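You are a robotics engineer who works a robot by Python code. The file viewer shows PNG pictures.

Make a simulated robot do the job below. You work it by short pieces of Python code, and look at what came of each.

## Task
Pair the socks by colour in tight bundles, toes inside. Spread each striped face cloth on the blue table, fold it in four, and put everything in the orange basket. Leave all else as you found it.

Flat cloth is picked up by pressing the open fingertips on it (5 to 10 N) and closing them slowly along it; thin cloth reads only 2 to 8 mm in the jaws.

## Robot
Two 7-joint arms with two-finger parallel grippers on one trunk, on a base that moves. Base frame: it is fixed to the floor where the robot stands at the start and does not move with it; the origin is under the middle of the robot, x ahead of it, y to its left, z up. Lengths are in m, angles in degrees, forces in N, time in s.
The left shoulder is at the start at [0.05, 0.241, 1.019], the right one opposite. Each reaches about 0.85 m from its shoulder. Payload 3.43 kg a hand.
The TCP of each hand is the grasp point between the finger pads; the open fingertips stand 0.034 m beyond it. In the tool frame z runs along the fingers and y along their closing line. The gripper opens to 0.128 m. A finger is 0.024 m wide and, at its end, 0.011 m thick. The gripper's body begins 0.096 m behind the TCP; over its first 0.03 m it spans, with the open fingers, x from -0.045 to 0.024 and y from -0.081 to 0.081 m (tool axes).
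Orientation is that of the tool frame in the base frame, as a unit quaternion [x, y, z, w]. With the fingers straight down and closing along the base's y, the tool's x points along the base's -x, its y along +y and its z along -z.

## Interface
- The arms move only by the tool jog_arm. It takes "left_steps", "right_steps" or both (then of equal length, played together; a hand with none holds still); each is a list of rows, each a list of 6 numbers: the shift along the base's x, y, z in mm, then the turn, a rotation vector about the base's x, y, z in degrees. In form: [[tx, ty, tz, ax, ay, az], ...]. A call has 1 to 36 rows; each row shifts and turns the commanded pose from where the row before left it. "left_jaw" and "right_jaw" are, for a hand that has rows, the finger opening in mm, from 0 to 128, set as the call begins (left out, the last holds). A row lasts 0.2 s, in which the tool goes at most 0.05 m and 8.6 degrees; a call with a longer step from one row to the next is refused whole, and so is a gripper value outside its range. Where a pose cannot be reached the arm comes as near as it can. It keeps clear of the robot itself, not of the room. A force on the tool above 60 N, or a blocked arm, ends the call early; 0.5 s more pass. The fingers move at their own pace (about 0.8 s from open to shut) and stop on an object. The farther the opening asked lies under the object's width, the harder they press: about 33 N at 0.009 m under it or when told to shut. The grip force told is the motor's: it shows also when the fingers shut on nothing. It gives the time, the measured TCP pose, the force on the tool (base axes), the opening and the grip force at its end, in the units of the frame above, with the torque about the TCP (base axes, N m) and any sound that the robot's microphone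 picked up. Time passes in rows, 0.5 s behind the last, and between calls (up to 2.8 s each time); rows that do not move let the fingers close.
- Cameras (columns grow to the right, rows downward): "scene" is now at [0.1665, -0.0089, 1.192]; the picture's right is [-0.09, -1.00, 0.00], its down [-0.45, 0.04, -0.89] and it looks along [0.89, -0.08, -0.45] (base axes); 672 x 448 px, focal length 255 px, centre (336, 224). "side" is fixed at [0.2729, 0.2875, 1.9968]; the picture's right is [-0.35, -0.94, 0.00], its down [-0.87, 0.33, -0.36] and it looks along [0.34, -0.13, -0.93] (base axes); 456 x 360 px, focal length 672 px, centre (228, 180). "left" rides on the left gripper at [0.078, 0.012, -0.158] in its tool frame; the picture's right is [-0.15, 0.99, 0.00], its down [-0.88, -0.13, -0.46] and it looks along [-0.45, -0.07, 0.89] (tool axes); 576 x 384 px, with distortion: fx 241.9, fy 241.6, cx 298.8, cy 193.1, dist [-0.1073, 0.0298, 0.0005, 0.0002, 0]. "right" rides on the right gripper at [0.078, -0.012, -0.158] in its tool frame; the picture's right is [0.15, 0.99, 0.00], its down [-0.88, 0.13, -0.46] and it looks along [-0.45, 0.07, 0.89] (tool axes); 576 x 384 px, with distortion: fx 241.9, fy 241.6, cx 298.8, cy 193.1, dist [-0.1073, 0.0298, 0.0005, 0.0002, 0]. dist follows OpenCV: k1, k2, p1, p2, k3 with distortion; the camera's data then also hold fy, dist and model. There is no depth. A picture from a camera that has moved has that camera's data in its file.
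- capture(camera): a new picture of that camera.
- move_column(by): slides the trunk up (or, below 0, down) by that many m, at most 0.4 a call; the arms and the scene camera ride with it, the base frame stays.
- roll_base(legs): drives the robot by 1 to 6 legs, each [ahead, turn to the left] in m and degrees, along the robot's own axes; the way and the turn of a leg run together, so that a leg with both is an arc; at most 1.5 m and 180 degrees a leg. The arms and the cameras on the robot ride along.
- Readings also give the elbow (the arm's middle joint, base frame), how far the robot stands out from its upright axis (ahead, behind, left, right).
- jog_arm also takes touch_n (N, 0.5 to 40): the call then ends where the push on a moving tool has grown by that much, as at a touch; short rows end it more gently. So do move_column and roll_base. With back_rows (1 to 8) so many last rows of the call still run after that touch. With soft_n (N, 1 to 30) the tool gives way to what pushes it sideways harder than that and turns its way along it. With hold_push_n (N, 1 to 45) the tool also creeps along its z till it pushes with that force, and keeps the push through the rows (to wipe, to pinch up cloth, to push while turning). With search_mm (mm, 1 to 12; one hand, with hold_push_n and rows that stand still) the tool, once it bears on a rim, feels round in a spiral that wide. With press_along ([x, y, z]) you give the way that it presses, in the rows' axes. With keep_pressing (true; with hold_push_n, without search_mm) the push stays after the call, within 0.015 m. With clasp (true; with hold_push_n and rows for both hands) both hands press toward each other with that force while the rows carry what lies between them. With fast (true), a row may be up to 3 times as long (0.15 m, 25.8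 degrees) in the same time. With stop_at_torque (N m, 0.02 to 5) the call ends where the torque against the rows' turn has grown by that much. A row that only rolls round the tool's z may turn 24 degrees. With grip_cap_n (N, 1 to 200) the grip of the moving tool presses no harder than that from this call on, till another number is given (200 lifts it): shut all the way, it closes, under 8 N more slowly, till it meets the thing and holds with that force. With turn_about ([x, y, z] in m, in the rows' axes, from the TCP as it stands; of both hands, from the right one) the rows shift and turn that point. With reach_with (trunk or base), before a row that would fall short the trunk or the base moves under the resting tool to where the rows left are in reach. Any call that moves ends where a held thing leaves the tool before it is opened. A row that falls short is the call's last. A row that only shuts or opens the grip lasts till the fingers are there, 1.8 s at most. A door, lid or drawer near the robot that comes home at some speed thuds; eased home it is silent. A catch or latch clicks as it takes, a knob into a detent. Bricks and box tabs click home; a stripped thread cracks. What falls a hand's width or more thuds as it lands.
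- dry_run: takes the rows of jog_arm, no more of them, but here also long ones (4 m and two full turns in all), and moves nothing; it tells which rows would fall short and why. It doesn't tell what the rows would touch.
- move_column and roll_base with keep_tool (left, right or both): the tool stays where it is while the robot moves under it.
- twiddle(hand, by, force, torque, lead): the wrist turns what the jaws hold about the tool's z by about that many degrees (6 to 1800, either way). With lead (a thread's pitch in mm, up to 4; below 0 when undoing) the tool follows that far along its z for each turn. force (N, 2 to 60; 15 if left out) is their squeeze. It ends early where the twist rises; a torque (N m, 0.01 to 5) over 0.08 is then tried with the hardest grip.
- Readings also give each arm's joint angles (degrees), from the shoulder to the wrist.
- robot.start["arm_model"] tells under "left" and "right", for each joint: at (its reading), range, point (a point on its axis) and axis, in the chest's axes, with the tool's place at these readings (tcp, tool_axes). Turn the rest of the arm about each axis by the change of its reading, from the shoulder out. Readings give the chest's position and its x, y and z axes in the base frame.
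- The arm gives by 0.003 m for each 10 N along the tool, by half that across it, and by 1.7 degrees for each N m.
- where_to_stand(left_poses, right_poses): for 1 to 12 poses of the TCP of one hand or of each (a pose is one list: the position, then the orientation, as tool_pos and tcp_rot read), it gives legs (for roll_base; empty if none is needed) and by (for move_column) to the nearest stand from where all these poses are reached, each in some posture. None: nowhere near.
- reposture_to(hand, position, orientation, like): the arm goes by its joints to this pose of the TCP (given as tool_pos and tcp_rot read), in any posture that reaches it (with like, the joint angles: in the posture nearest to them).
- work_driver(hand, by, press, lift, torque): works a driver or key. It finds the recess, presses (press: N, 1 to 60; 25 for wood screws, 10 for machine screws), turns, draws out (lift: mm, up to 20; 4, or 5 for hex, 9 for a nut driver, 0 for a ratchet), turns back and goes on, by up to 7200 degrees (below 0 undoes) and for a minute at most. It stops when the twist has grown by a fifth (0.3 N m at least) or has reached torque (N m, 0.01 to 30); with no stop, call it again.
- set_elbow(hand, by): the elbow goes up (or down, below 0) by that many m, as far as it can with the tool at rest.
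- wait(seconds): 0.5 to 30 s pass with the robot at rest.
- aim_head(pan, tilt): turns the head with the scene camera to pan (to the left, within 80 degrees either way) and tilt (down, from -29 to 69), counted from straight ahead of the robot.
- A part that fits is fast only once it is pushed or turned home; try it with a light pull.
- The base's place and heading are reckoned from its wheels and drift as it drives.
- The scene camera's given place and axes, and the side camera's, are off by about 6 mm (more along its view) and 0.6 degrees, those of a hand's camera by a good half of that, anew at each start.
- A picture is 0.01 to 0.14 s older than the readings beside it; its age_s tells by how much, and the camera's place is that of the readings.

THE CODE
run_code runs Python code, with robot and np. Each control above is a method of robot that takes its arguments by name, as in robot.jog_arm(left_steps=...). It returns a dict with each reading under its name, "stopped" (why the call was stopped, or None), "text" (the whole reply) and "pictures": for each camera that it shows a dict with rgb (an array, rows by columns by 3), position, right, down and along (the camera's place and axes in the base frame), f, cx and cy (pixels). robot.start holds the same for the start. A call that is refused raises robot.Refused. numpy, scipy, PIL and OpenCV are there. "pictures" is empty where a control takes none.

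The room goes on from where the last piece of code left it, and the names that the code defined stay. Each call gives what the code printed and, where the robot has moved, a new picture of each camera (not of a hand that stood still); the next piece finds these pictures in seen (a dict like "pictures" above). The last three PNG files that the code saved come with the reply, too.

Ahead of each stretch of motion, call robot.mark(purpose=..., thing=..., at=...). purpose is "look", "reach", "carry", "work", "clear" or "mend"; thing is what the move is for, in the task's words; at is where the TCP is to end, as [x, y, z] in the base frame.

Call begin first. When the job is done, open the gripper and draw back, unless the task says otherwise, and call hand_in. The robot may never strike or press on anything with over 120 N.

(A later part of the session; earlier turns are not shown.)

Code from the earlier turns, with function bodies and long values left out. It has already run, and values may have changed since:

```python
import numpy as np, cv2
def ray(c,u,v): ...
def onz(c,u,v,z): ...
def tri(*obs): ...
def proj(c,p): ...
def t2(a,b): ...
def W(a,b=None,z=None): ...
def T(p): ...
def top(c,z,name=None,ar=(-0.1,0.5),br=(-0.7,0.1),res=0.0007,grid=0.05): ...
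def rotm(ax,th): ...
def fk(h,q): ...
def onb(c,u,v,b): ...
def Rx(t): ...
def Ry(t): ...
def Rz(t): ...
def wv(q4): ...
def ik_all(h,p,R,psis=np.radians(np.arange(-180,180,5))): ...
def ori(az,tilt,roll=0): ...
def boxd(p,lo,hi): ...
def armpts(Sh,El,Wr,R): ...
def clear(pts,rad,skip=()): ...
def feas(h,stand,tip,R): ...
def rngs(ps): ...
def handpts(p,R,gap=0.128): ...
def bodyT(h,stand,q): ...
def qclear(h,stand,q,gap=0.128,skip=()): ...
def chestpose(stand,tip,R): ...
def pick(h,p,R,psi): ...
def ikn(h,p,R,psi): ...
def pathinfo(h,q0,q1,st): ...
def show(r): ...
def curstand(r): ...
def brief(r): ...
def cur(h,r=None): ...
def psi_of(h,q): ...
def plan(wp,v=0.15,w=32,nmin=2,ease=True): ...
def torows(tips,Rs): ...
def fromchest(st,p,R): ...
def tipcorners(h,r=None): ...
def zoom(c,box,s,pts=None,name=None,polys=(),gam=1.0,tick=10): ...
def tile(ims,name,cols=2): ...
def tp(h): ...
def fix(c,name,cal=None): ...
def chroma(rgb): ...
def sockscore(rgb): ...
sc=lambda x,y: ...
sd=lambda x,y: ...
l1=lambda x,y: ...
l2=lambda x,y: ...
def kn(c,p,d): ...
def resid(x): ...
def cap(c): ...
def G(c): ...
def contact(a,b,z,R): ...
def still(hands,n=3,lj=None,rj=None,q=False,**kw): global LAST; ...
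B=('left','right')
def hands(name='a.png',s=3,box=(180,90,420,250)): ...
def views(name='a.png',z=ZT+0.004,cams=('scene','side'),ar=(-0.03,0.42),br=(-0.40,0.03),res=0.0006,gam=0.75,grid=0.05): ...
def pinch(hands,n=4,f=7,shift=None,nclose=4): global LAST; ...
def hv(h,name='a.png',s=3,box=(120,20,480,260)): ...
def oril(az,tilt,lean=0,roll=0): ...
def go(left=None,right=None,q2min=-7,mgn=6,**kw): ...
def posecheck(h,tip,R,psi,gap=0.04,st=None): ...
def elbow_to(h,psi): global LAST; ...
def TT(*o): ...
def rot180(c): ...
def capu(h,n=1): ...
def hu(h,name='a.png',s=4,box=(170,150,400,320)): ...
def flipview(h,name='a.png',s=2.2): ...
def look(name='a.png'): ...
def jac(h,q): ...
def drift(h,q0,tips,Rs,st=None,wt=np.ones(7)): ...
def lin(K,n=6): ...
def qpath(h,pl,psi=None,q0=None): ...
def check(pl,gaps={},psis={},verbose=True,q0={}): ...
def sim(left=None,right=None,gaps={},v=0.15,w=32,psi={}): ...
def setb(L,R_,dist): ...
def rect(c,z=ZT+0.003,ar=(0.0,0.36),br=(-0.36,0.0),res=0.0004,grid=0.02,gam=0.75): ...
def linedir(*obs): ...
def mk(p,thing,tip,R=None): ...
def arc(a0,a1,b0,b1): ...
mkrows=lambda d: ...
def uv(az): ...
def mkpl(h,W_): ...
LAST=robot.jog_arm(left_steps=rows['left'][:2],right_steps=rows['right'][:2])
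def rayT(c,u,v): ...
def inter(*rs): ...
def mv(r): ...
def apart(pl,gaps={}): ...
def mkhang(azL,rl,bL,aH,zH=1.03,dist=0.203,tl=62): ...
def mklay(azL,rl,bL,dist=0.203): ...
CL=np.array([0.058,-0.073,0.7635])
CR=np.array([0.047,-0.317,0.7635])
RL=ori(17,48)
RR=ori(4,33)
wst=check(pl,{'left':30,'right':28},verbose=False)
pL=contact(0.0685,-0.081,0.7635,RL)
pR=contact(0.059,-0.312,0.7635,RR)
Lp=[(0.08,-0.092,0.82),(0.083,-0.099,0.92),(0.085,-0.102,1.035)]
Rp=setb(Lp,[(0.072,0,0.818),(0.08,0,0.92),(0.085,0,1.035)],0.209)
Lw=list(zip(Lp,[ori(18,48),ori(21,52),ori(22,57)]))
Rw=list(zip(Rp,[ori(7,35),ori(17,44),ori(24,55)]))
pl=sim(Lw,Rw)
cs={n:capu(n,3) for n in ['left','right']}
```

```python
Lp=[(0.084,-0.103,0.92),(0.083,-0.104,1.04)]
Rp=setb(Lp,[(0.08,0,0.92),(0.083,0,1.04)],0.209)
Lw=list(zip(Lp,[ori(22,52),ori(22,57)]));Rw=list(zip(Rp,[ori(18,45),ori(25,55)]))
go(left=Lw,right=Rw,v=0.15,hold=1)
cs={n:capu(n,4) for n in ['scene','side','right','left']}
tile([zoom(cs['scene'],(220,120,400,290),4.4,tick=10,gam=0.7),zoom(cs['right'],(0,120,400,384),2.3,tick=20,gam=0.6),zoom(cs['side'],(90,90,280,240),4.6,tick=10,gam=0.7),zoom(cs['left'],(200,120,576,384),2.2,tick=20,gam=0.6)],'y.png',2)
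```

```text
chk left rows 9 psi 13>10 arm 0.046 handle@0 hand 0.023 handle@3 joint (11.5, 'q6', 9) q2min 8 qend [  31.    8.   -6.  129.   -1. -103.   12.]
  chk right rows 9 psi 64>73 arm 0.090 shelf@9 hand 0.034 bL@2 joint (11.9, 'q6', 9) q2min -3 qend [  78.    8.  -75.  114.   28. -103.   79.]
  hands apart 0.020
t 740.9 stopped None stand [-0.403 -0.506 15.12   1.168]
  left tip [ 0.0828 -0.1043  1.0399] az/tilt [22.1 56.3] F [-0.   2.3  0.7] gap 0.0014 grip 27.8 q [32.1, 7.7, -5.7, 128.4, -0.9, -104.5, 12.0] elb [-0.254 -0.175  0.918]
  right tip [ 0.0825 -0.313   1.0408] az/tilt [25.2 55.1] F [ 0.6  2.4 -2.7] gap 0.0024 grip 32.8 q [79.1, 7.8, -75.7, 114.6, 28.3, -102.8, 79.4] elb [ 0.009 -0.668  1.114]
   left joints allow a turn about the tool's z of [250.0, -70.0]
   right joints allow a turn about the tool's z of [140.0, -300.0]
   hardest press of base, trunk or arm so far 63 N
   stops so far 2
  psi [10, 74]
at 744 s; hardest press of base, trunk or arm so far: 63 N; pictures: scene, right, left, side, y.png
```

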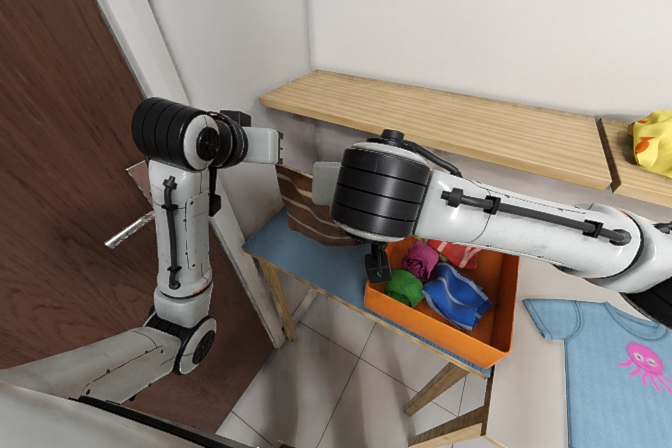

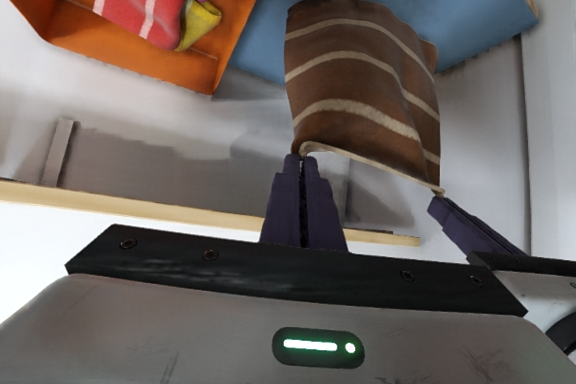

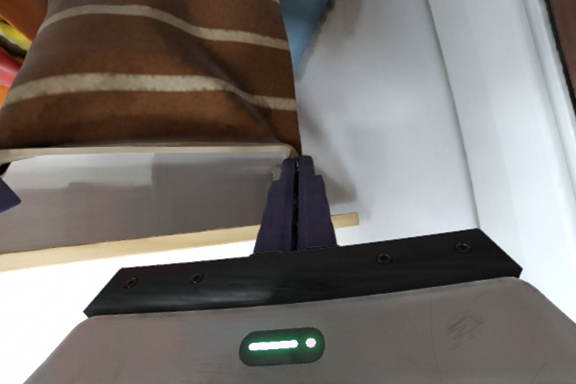

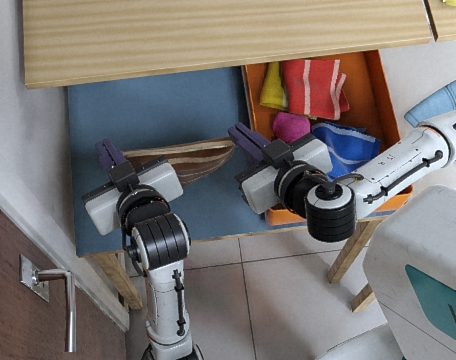

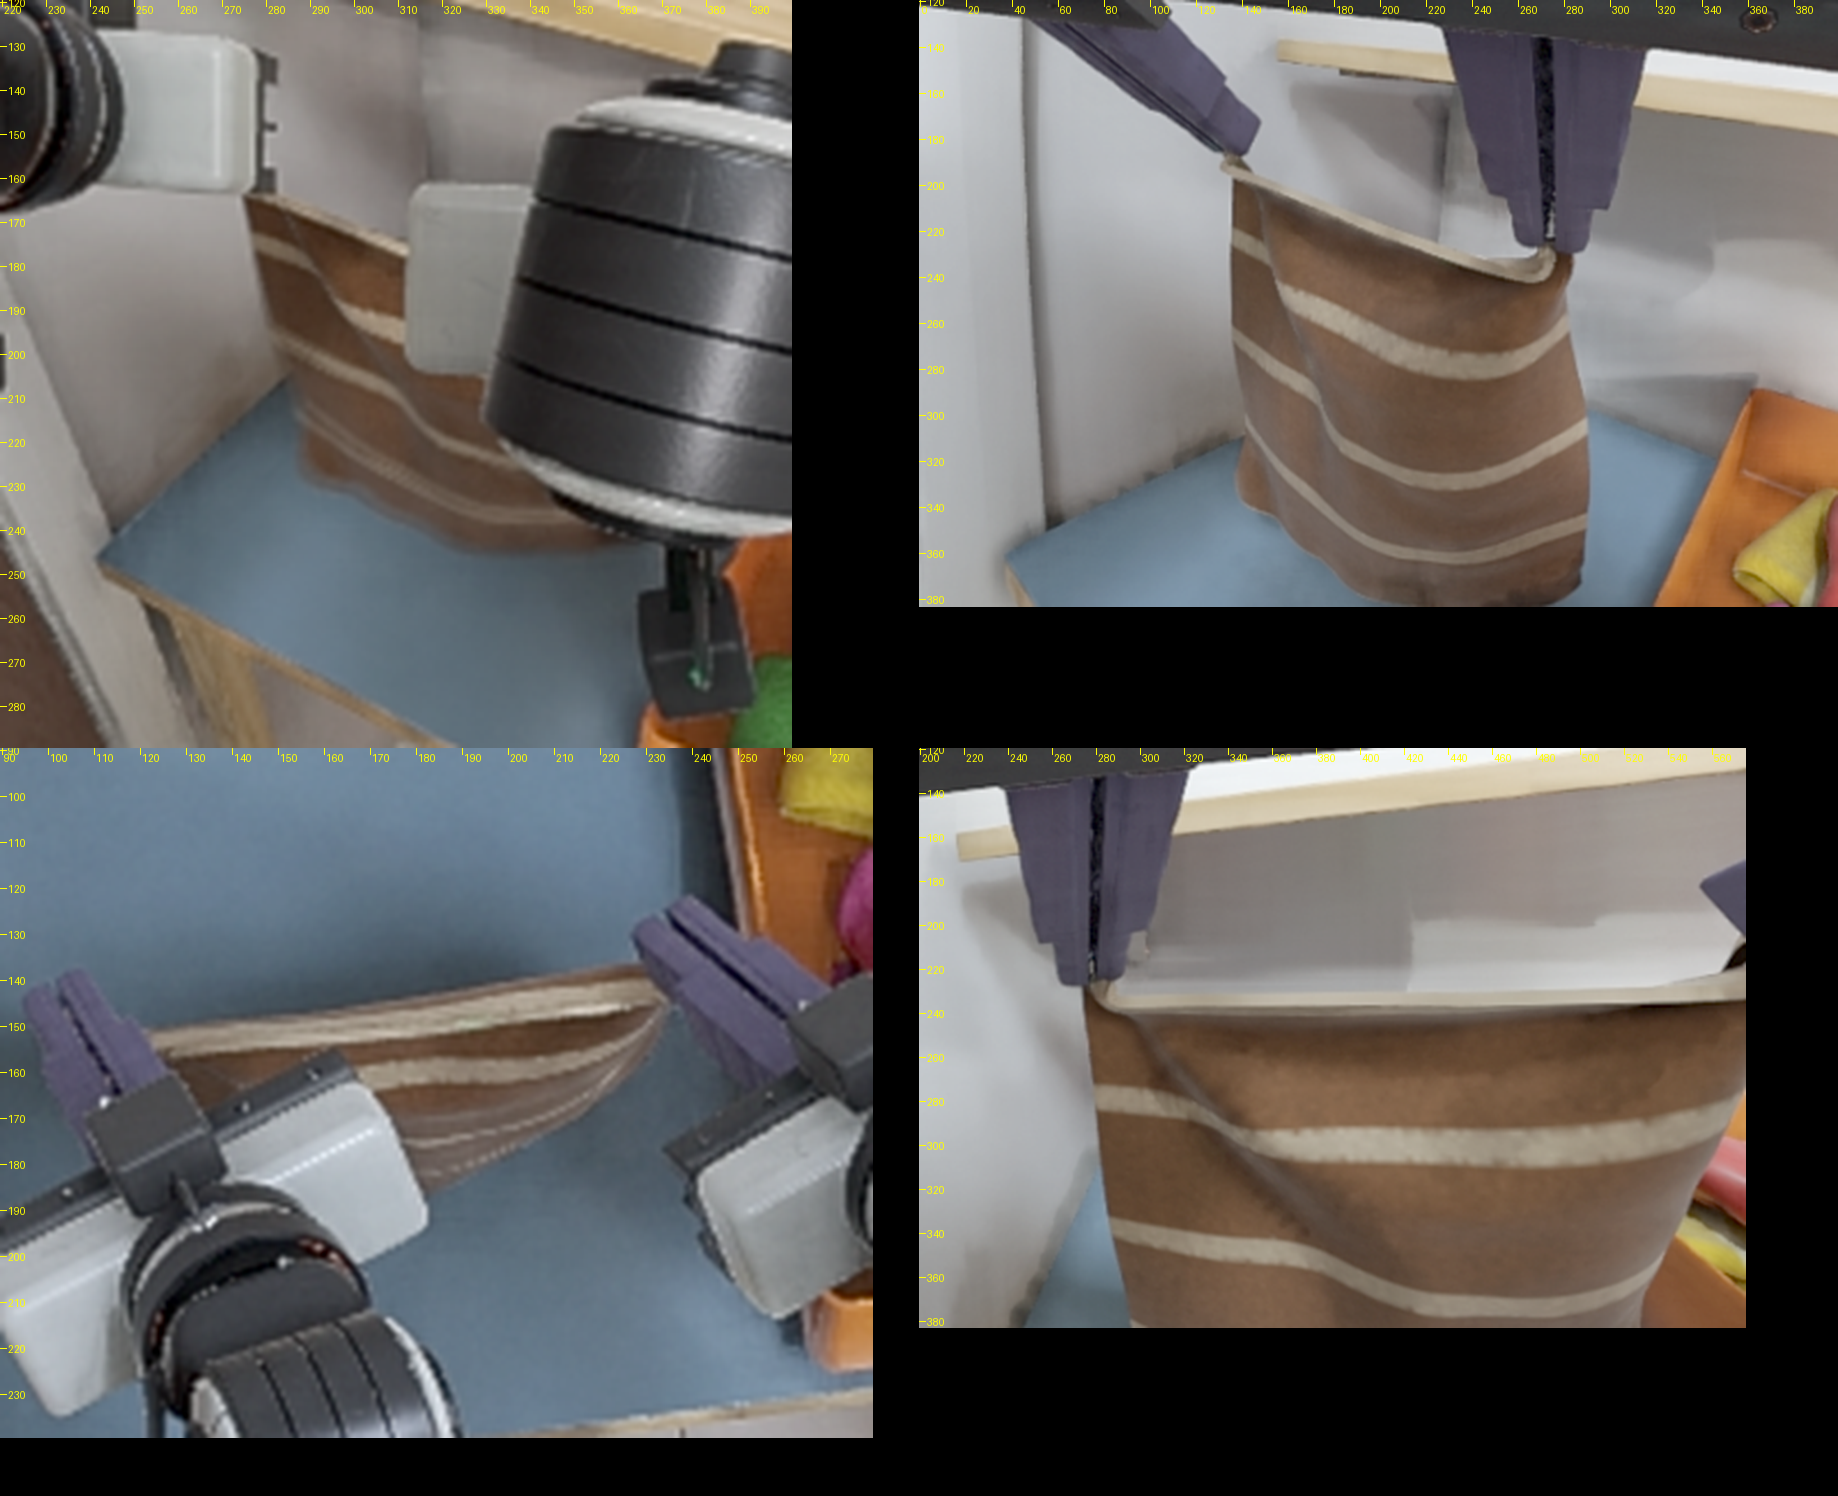

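```python
S,Rr,Sd,Lf=[capu(n,4) for n in ['scene','right','side','left']]
tile([zoom(S,(270,185,370,255),9,tick=10,gam=0.55),zoom(Rr,(120,270,310,384),4.8,tick=10,gam=0.55)],'y.png',2)
for u,v in [(138,340),(160,352),(200,381),(283,378)]: print([T(onz(Rr,u,v,z)).round(3) for z in (0.79,0.80,0.81)])
print('s3');
for u,v in [(141,305),(165,332),(215,361),(289,346)]: print([T(onz(Rr,u,v,z)).round(3) for z in (0.85,0.86,0.87)])
```

```text
[array([ 0.086, -0.1  ,  0.79 ]), array([ 0.08, -0.11,  0.8 ]), array([ 0.074, -0.12 ,  0.81 ])]
[array([ 0.093, -0.144,  0.79 ]), array([ 0.087, -0.152,  0.8  ]), array([ 0.081, -0.161,  0.81 ])]
[array([ 0.096, -0.223,  0.79 ]), array([ 0.09 , -0.229,  0.8  ]), array([ 0.083, -0.235,  0.81 ])]
[array([ 0.167, -0.309,  0.79 ]), array([ 0.158, -0.312,  0.8  ]), array([ 0.149, -0.315,  0.81 ])]
s3
[array([ 0.09 , -0.101,  0.85 ]), array([ 0.082, -0.114,  0.86 ]), array([ 0.075, -0.127,  0.87 ])]
[array([ 0.079, -0.173,  0.85 ]), array([ 0.072, -0.183,  0.86 ]), array([ 0.065, -0.193,  0.87 ])]
[array([ 0.086, -0.254,  0.85 ]), array([ 0.079, -0.26 ,  0.86 ]), array([ 0.071, -0.267,  0.87 ])]
[array([ 0.161, -0.312,  0.85 ]), array([ 0.151, -0.316,  0.86 ]), array([ 0.14, -0.32,  0.87])]
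at 744 s; hardest press of base, trunk or arm so far: 63 N; pictures: y.png
```

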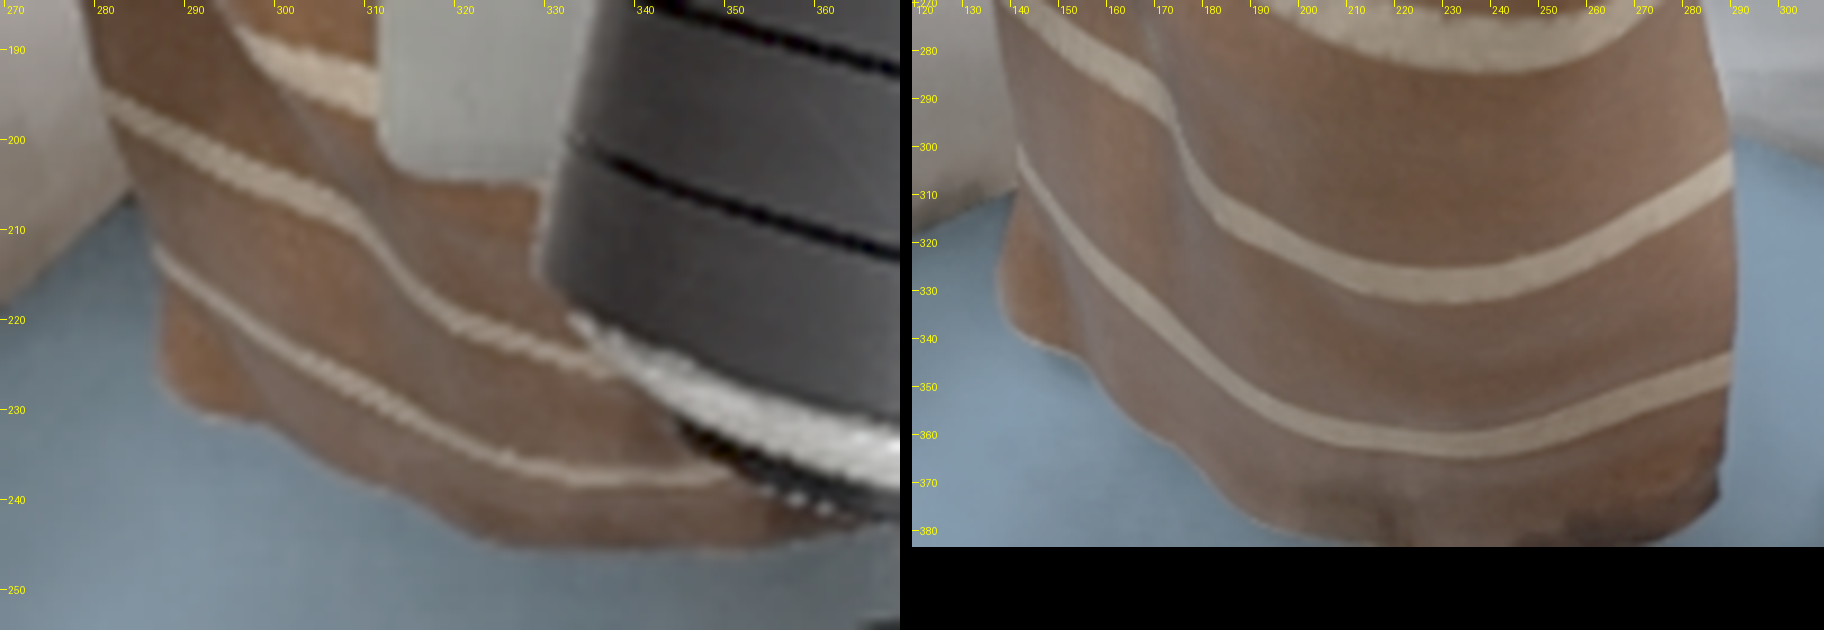

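```python
Lp=[(0.083,-0.104,1.025),(0.086,-0.104,1.012),(0.128,-0.103,0.992),(0.165,-0.102,0.963),(0.192,-0.101,0.930),(0.206,-0.100,0.908)]
Rp=setb(Lp,[(a-0.004,0,z) for a,_,z in Lp],0.207)
Lo=[ori(22,57),ori(22,57),ori(21,57),ori(20,56),ori(18,54),ori(17,52)];Ro=[ori(24,55),ori(23,55),ori(18,54),ori(14,52),ori(11,49),ori(10,47)]
pl={'left':mkpl('left',list(zip(Lp,Lo))),'right':mkpl('right',list(zip(Rp,Ro)))}
wst=check(pl);rows={h:torows(*pl[h]) for h in B}
dr=robot.dry_run(left_steps=rows['left'],right_steps=rows['right'])['text'];print(dr)
if min(wst.values())>0.012 and 'every row' in dr:
    mk('work','brown face cloth',Lp[-1],Lo[-1])
    LAST=robot.jog_arm(left_steps=rows['left'],right_steps=rows['right']);brief(LAST)
    cs={n:capu(n,4) for n in ['scene','side','right','left']}
    tile([zoom(cs['scene'],(250,140,410,290),4.6,tick=10,gam=0.7),zoom(cs['right'],(0,120,400,384),2.3,tick=20,gam=0.6),rect(cs['side'],res=0.0005),zoom(cs['left'],(200,120,576,384),2.2,tick=20,gam=0.6)],'y.png',2)
```

```text
chk left rows 6 psi 10>10 arm 0.049 handle@0 hand 0.048 shelf@5 joint (10.4, 'q6', 0) q2min 6 qend [ 32.   6.  -9.  95.   1. -74.  11.]
  chk right rows 6 psi 74>72 arm 0.072 shelf@6 hand 0.046 shelf@6 joint (11.7, 'q6', 1) q2min 2 qend [ 72.   2. -81.  80.  24. -86.  80.]
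  hands apart 0.026
every row is in reach
t 746.7 stopped None stand [-0.403 -0.505 15.12   1.169]
  left tip [ 0.2057 -0.1001  0.9073] az/tilt [17.2 52.6] F [-1.9  2.2  0.9] gap 0.0014 grip 27.2 q [31.2, 6.2, -8.9, 95.3, 0.8, -73.5, 11.5] elb [-0.255 -0.184  0.915]
  right tip [ 0.2021 -0.3065  0.9081] az/tilt [10.  47.3] F [ 0.6  1.2 -2. ] gap 0.0024 grip 33.0 q [71.4, 2.2, -80.7, 80.1, 23.6, -86.4, 79.9] elb [-0.009 -0.64   1.073]
   left joints allow a turn about the tool's z of [280.0, -80.0]
   right joints allow a turn about the tool's z of [120.0, -280.0]
   hardest press of base, trunk or arm so far 63 N
   stops so far 2
at 747 s; hardest press of base, trunk or arm so far: 63 N; pictures: scene, right, left, side, y.png
```

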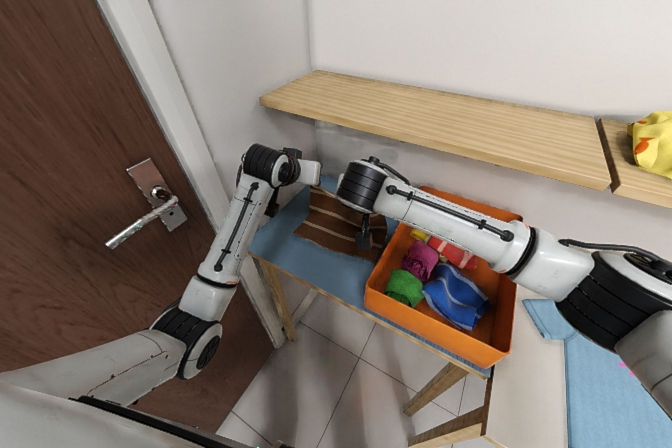

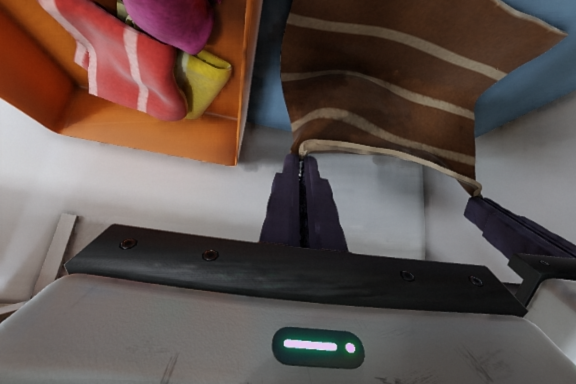

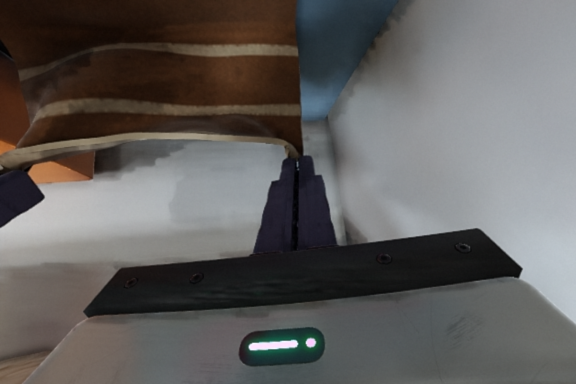

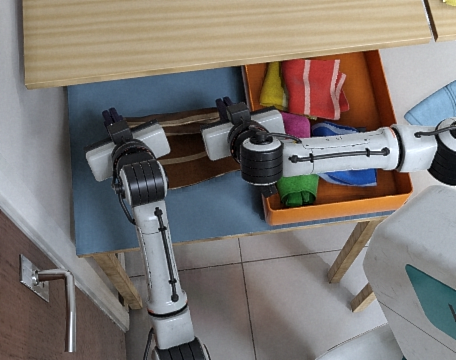

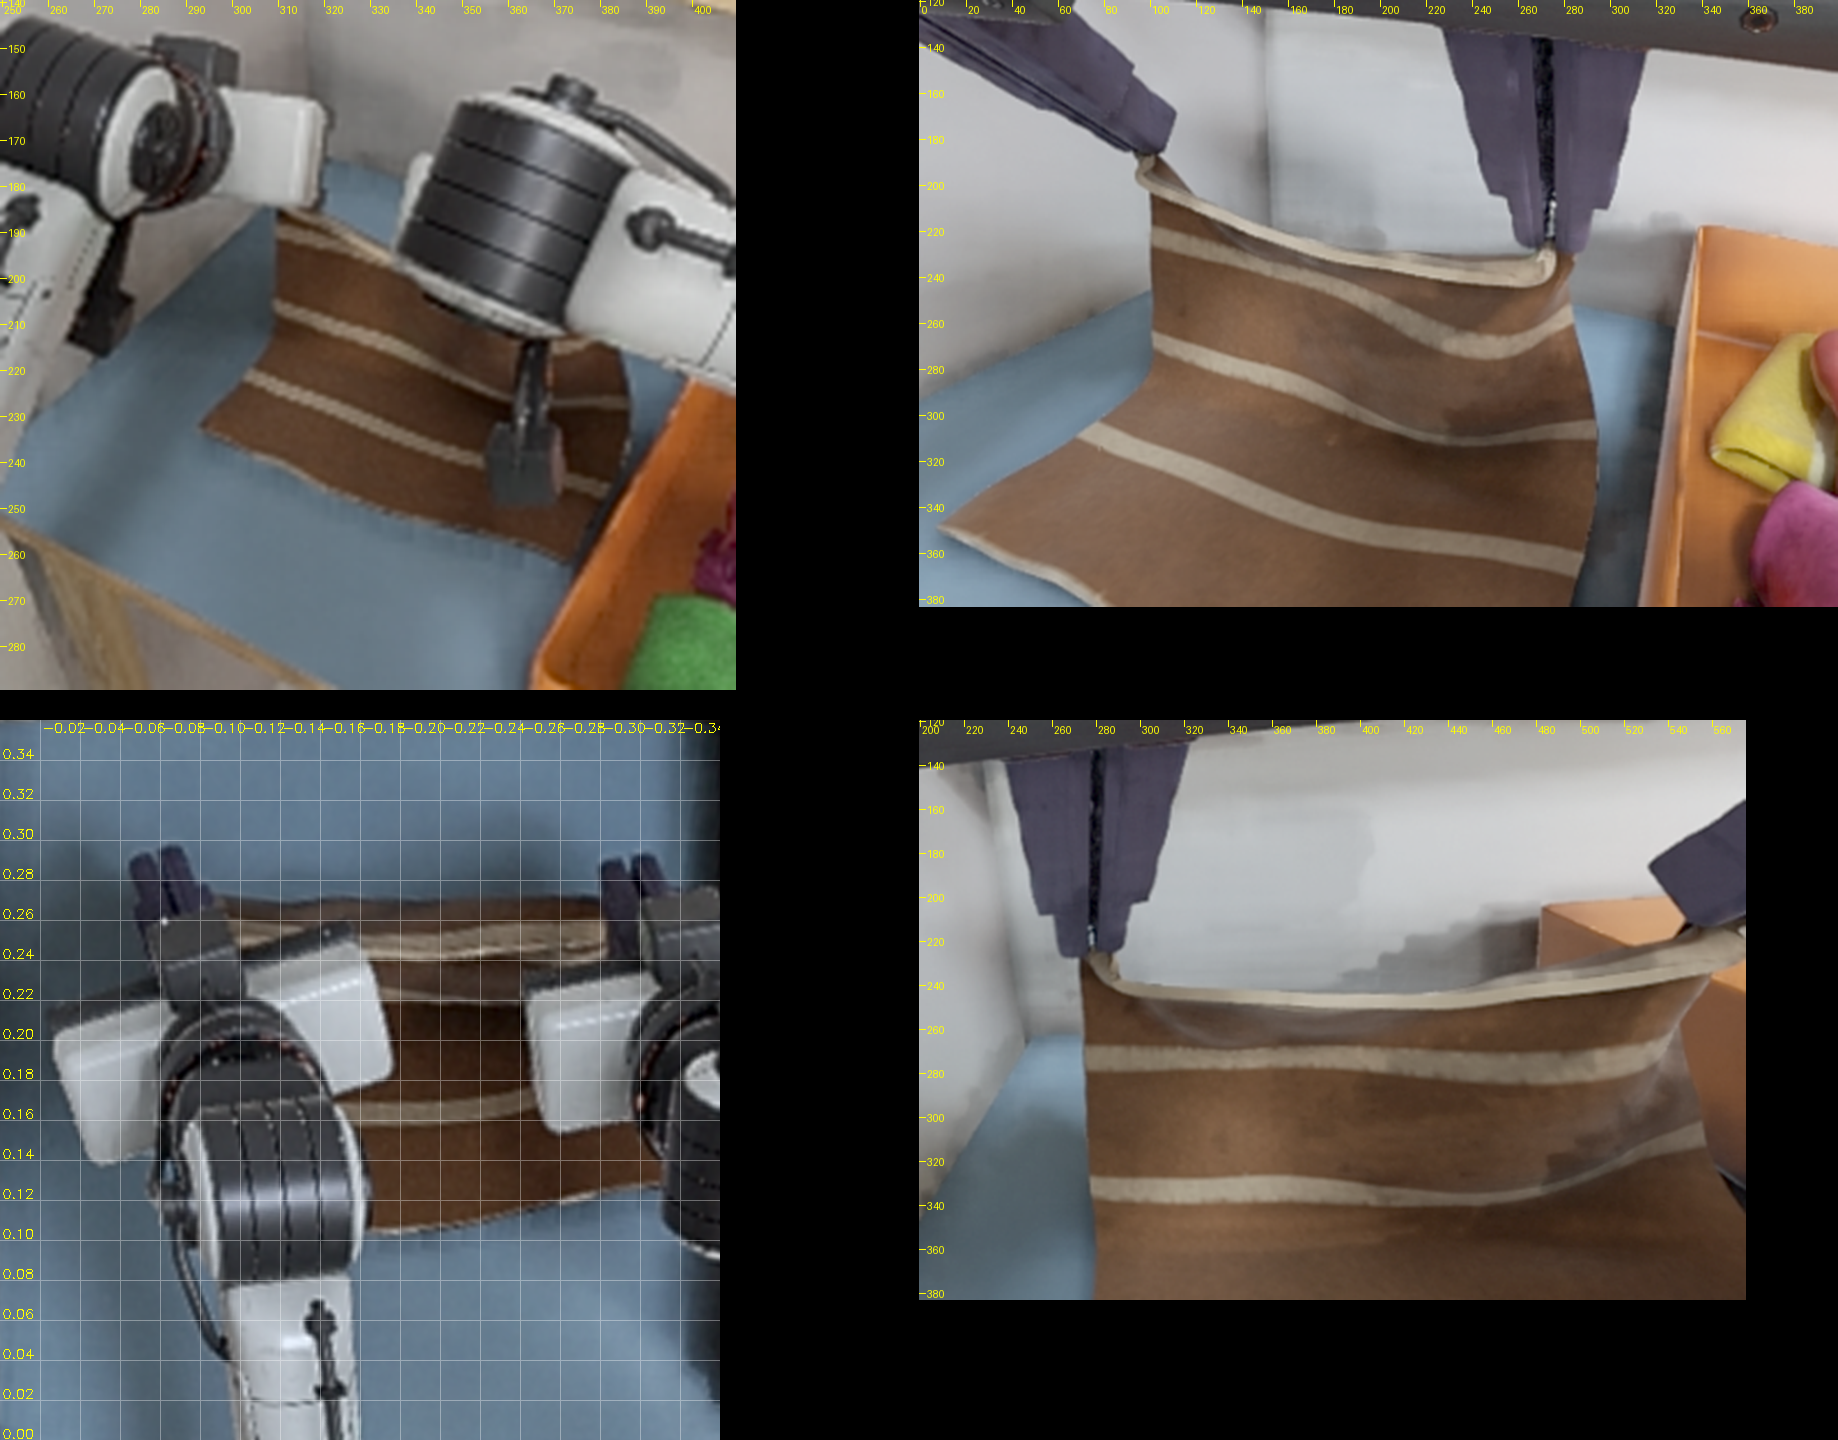

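```python
print(T(onz(cs['scene'],293,232,0.763)),T(onz(cs['right'],7,349,0.763)),T(onz(cs['scene'],373,261,0.763)),T(onz(cs['right'],287,364,0.764)))
hl,hr=0.108,0.128
Lp=[(hl+0.118,-0.103,0.874),(hl+0.081,-0.107,0.847),(hl+0.042,-0.110,0.812),(hl+0.019,-0.112,0.780)]
Rp=setb(Lp,[(hr+0.116,0,0.874),(hr+0.080,0,0.847),(hr+0.042,0,0.812),(hr+0.019,0,0.778)],0.209)
Lw=list(zip(Lp,[ori(16,50),ori(16,48),ori(16,47),ori(16,47)]));Rw=list(zip(Rp,[ori(9,43),ori(8,39),ori(7,35),ori(6,33)]))
print(Rp);go(left=Lw,right=Rw,v=0.11,dry=True);
```

```text
[ 0.1084 -0.0945  0.763 ] [ 0.1019 -0.0929  0.763 ] [ 0.1299 -0.3372  0.763 ] [ 0.1853 -0.3371  0.764 ]
[(0.244, np.float64(-0.3112234376817365), 0.874), (0.20800000000000002, np.float64(-0.31513457185196314), 0.847), (0.17, np.float64(-0.3180408613710297), 0.812), (0.147, np.float64(-0.32003124765284663), 0.778)]
  left q2 min 5.4 margins [ 78.  28. 137.  43. 162.  42. 161.]
  chk left rows 10 psi 10>12 arm 0.060 handle@2 hand 0.050 shelf@2 joint (28.4, 'q2', 3) q2min 5 qend [ 12.   9.  -8. 101.   2. -65.  11.]
  chk right rows 10 psi 72>66 arm 0.041 shelf@3 hand 0.017 bL@10 joint (22.8, 'q2', 10) q2min -0 qend [ 61.  -0. -82.  73.  28. -84.  83.]
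  hands apart 0.025
  dry: every row is in reach
at 747 s; hardest press of base, trunk or arm so far: 63 N; pictures: scene, side
```

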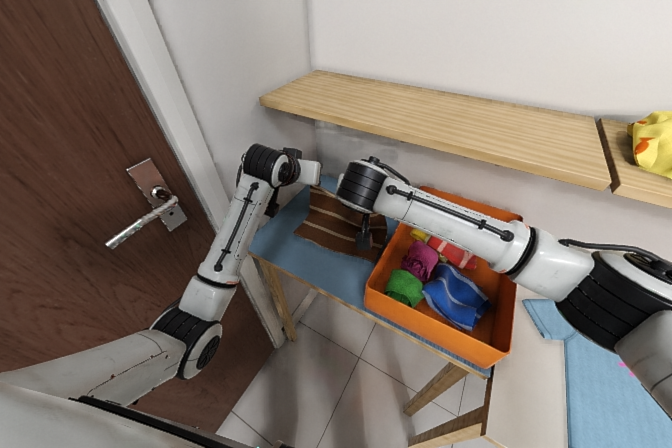

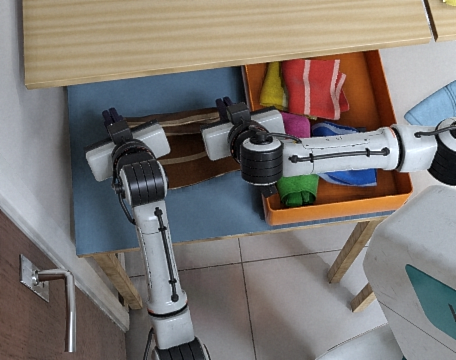

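```python
hl,hr=0.106,0.127
Lp=[(hl+0.118,-0.103,0.874),(hl+0.081,-0.107,0.847),(hl+0.042,-0.110,0.812),(hl+0.019,-0.111,0.781)]
Rp=setb(Lp,[(hr+0.116,0,0.874),(hr+0.080,0,0.847),(hr+0.042,0,0.812),(hr+0.019,0,0.779)],0.209)
Lw=list(zip(Lp,[ori(16,50),ori(16,48),ori(16,47),ori(16,47)]));Rw=list(zip(Rp,[ori(9,43),ori(8,39),ori(7,35),ori(6,33)]))
mk('work','brown face cloth',*Lw[-1])
go(left=Lw,right=Rw,v=0.11,quiet=True);brief(LAST)
cs={n:capu(n,4) for n in ['scene','side','right','left']}
tile([zoom(cs['scene'],(260,170,410,290),5,tick=10,gam=0.7),zoom(cs['right'],(0,150,400,300),2.3,tick=20,gam=0.6),rect(cs['side'],res=0.0005),zoom(cs['left'],(200,150,576,300),2.3,tick=20,gam=0.6)],'y.png',2)
```

```text
t 749.1 stopped None stand [-0.403 -0.505 15.12   1.169]
  left tip [ 0.1248 -0.1108  0.7819] az/tilt [16.  47.1] F [1.1 2.7 2.6] gap 0.0014 grip 27.2 q [11.9, 8.9, -7.9, 101.3, 2.1, -65.4, 11.4] elb [-0.349 -0.195  0.873]
  right tip [ 0.1461 -0.3189  0.7794] az/tilt [ 5.5 32.8] F [1.  0.3 1.5] gap 0.0024 grip 33.1 q [60.9, -0.8, -81.5, 72.5, 27.2, -84.3, 82.6] elb [-0.036 -0.631  1.021]
   left joints allow a turn about the tool's z of [290.0, -30.0]
   right joints allow a turn about the tool's z of [120.0, -280.0]
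   hardest press of base, trunk or arm so far 63 N
   stops so far 2
at 749 s; hardest press of base, trunk or arm so far: 63 N; pictures: scene, right, left, side, y.png
```

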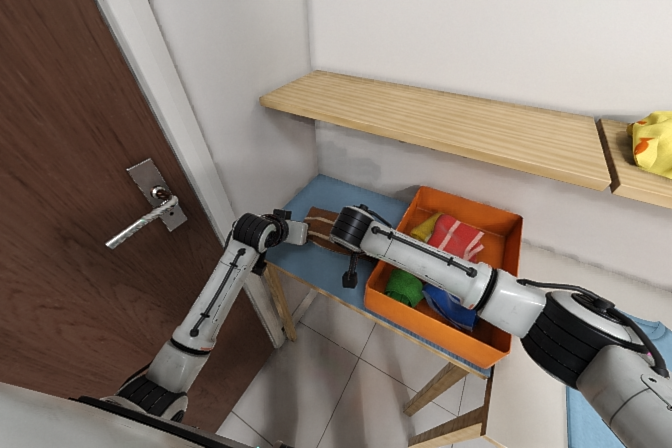

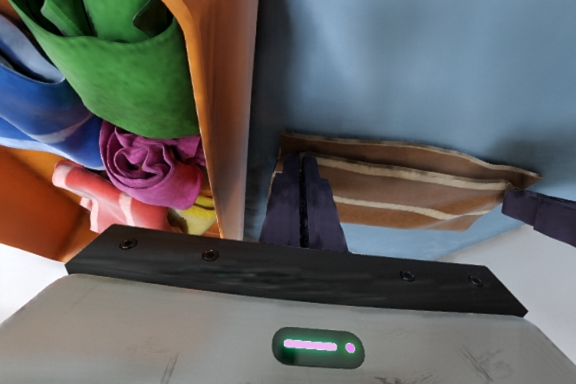

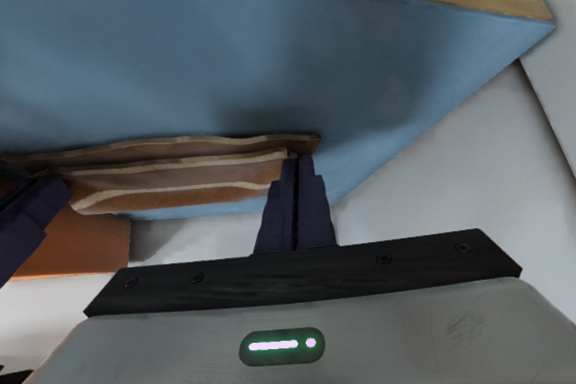

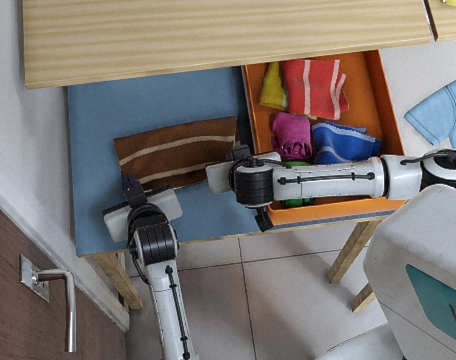

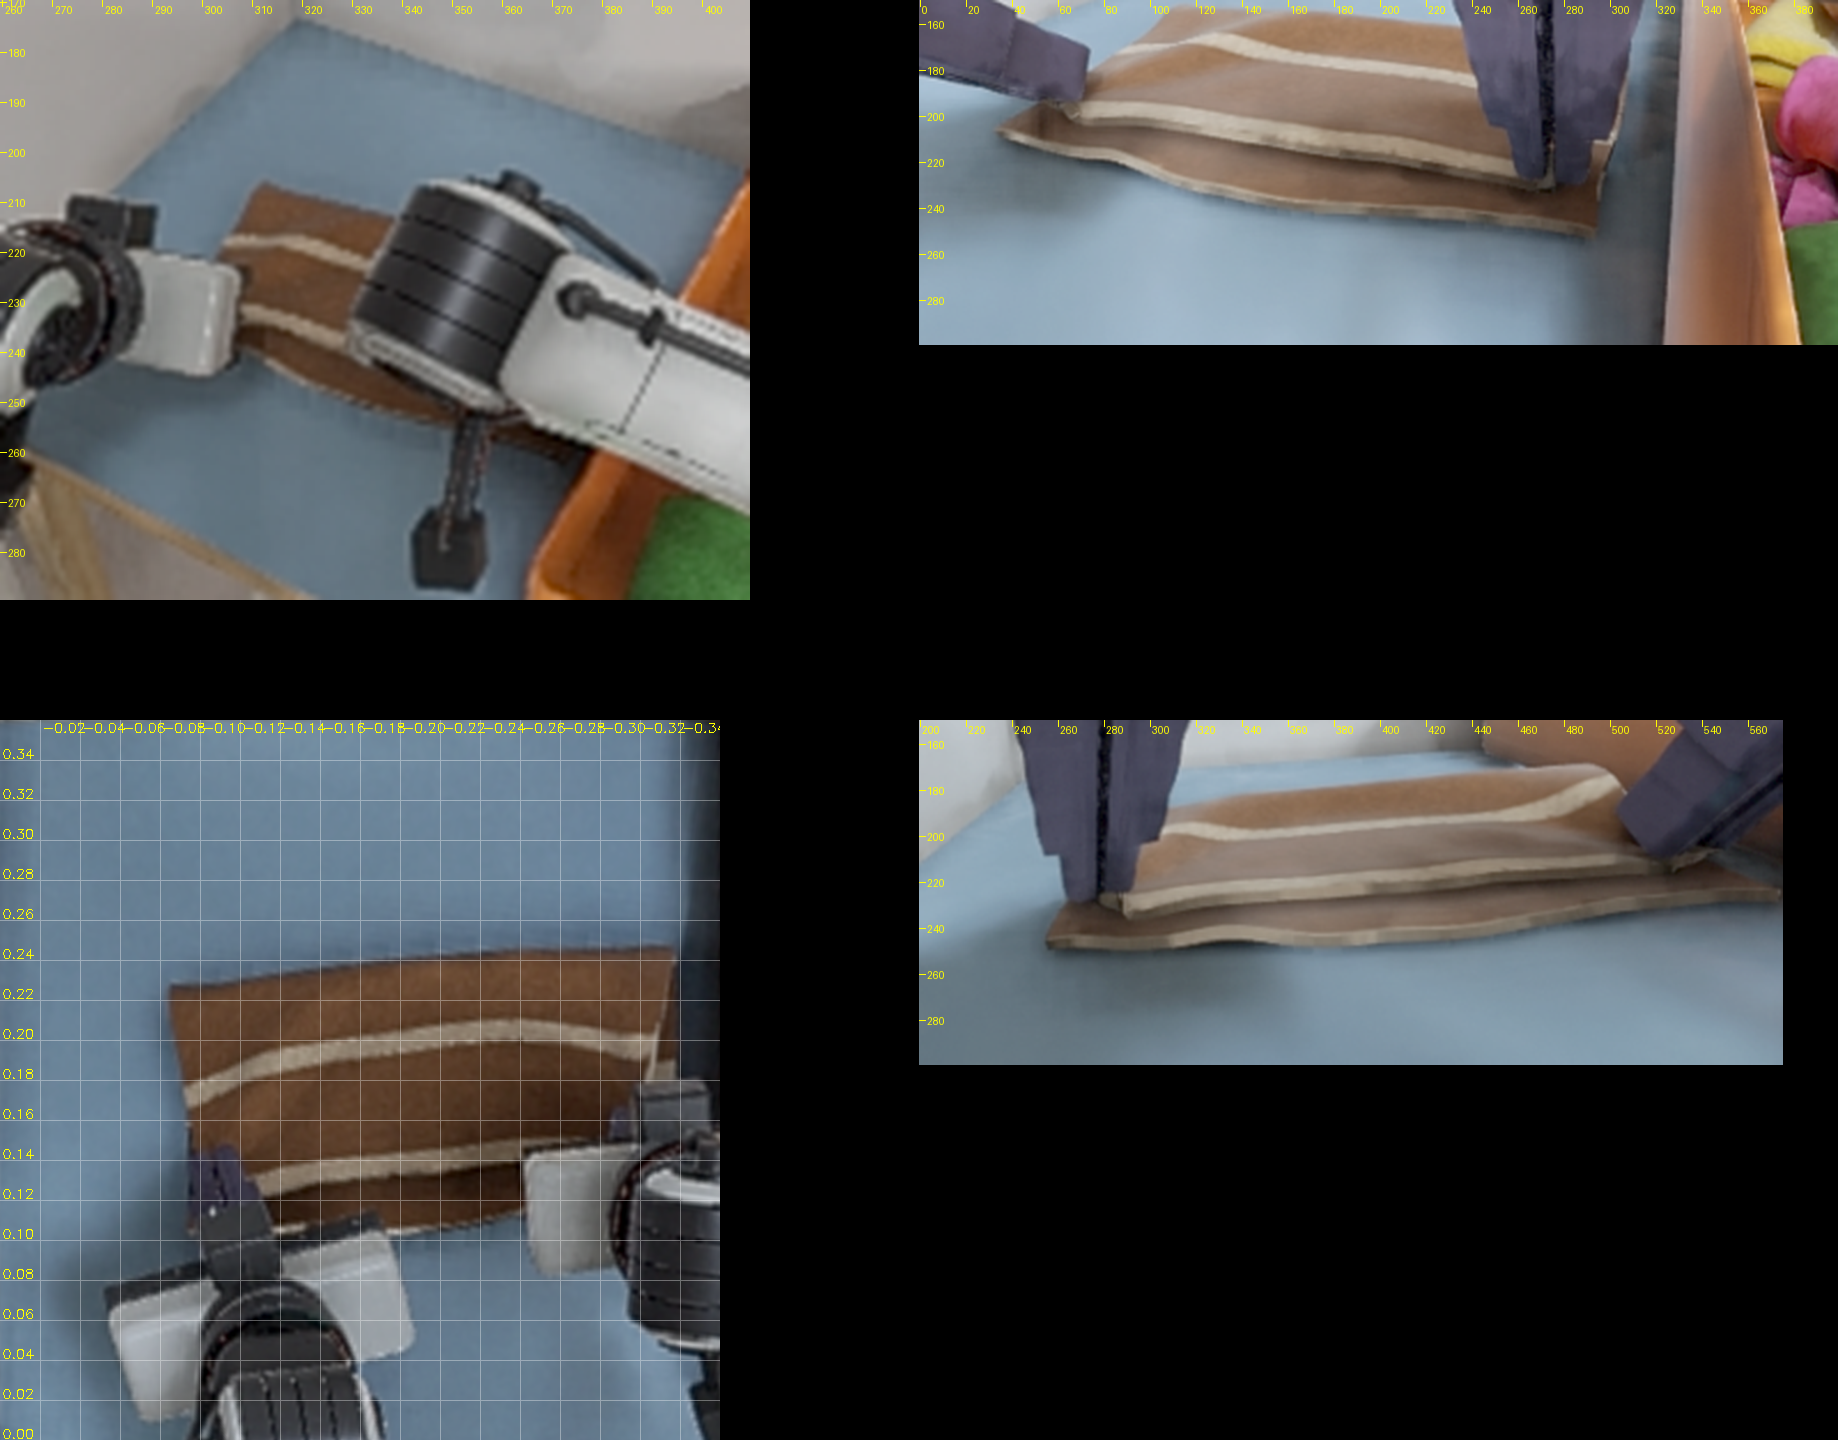

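```python
import inspect
print(cur('left')); print(cur('right'))
```

```text
(array([ 0.1248, -0.1108,  0.7819]), array([[-0.6541, -0.2771,  0.7039],
       [-0.1899,  0.9608,  0.2018],
       [-0.7322, -0.0016, -0.6811]]))
(array([ 0.1461, -0.3189,  0.7794]), array([[-0.8359, -0.0988,  0.5399],
       [-0.0841,  0.9951,  0.052 ],
       [-0.5424, -0.002 , -0.8401]]))
at 749 s; hardest press of base, trunk or arm so far: 63 N; pictures: none, as the robot has not moved
```

```python
cl=capu('left',3);cr=capu('right',3);cs=capu('scene',3);cd=capu('side',3)
a=zoom(cl,(0,0,576,384),1.6,gam=0.7,tick=50);b=zoom(cr,(0,0,576,384),1.6,gam=0.7,tick=50)
tile([a,b],'x.png',2)
tile([rect(cs),rect(cd)],'y.png',2)
```

```text
at 749 s; hardest press of base, trunk or arm so far: 63 N; pictures: x.png, y.png
```

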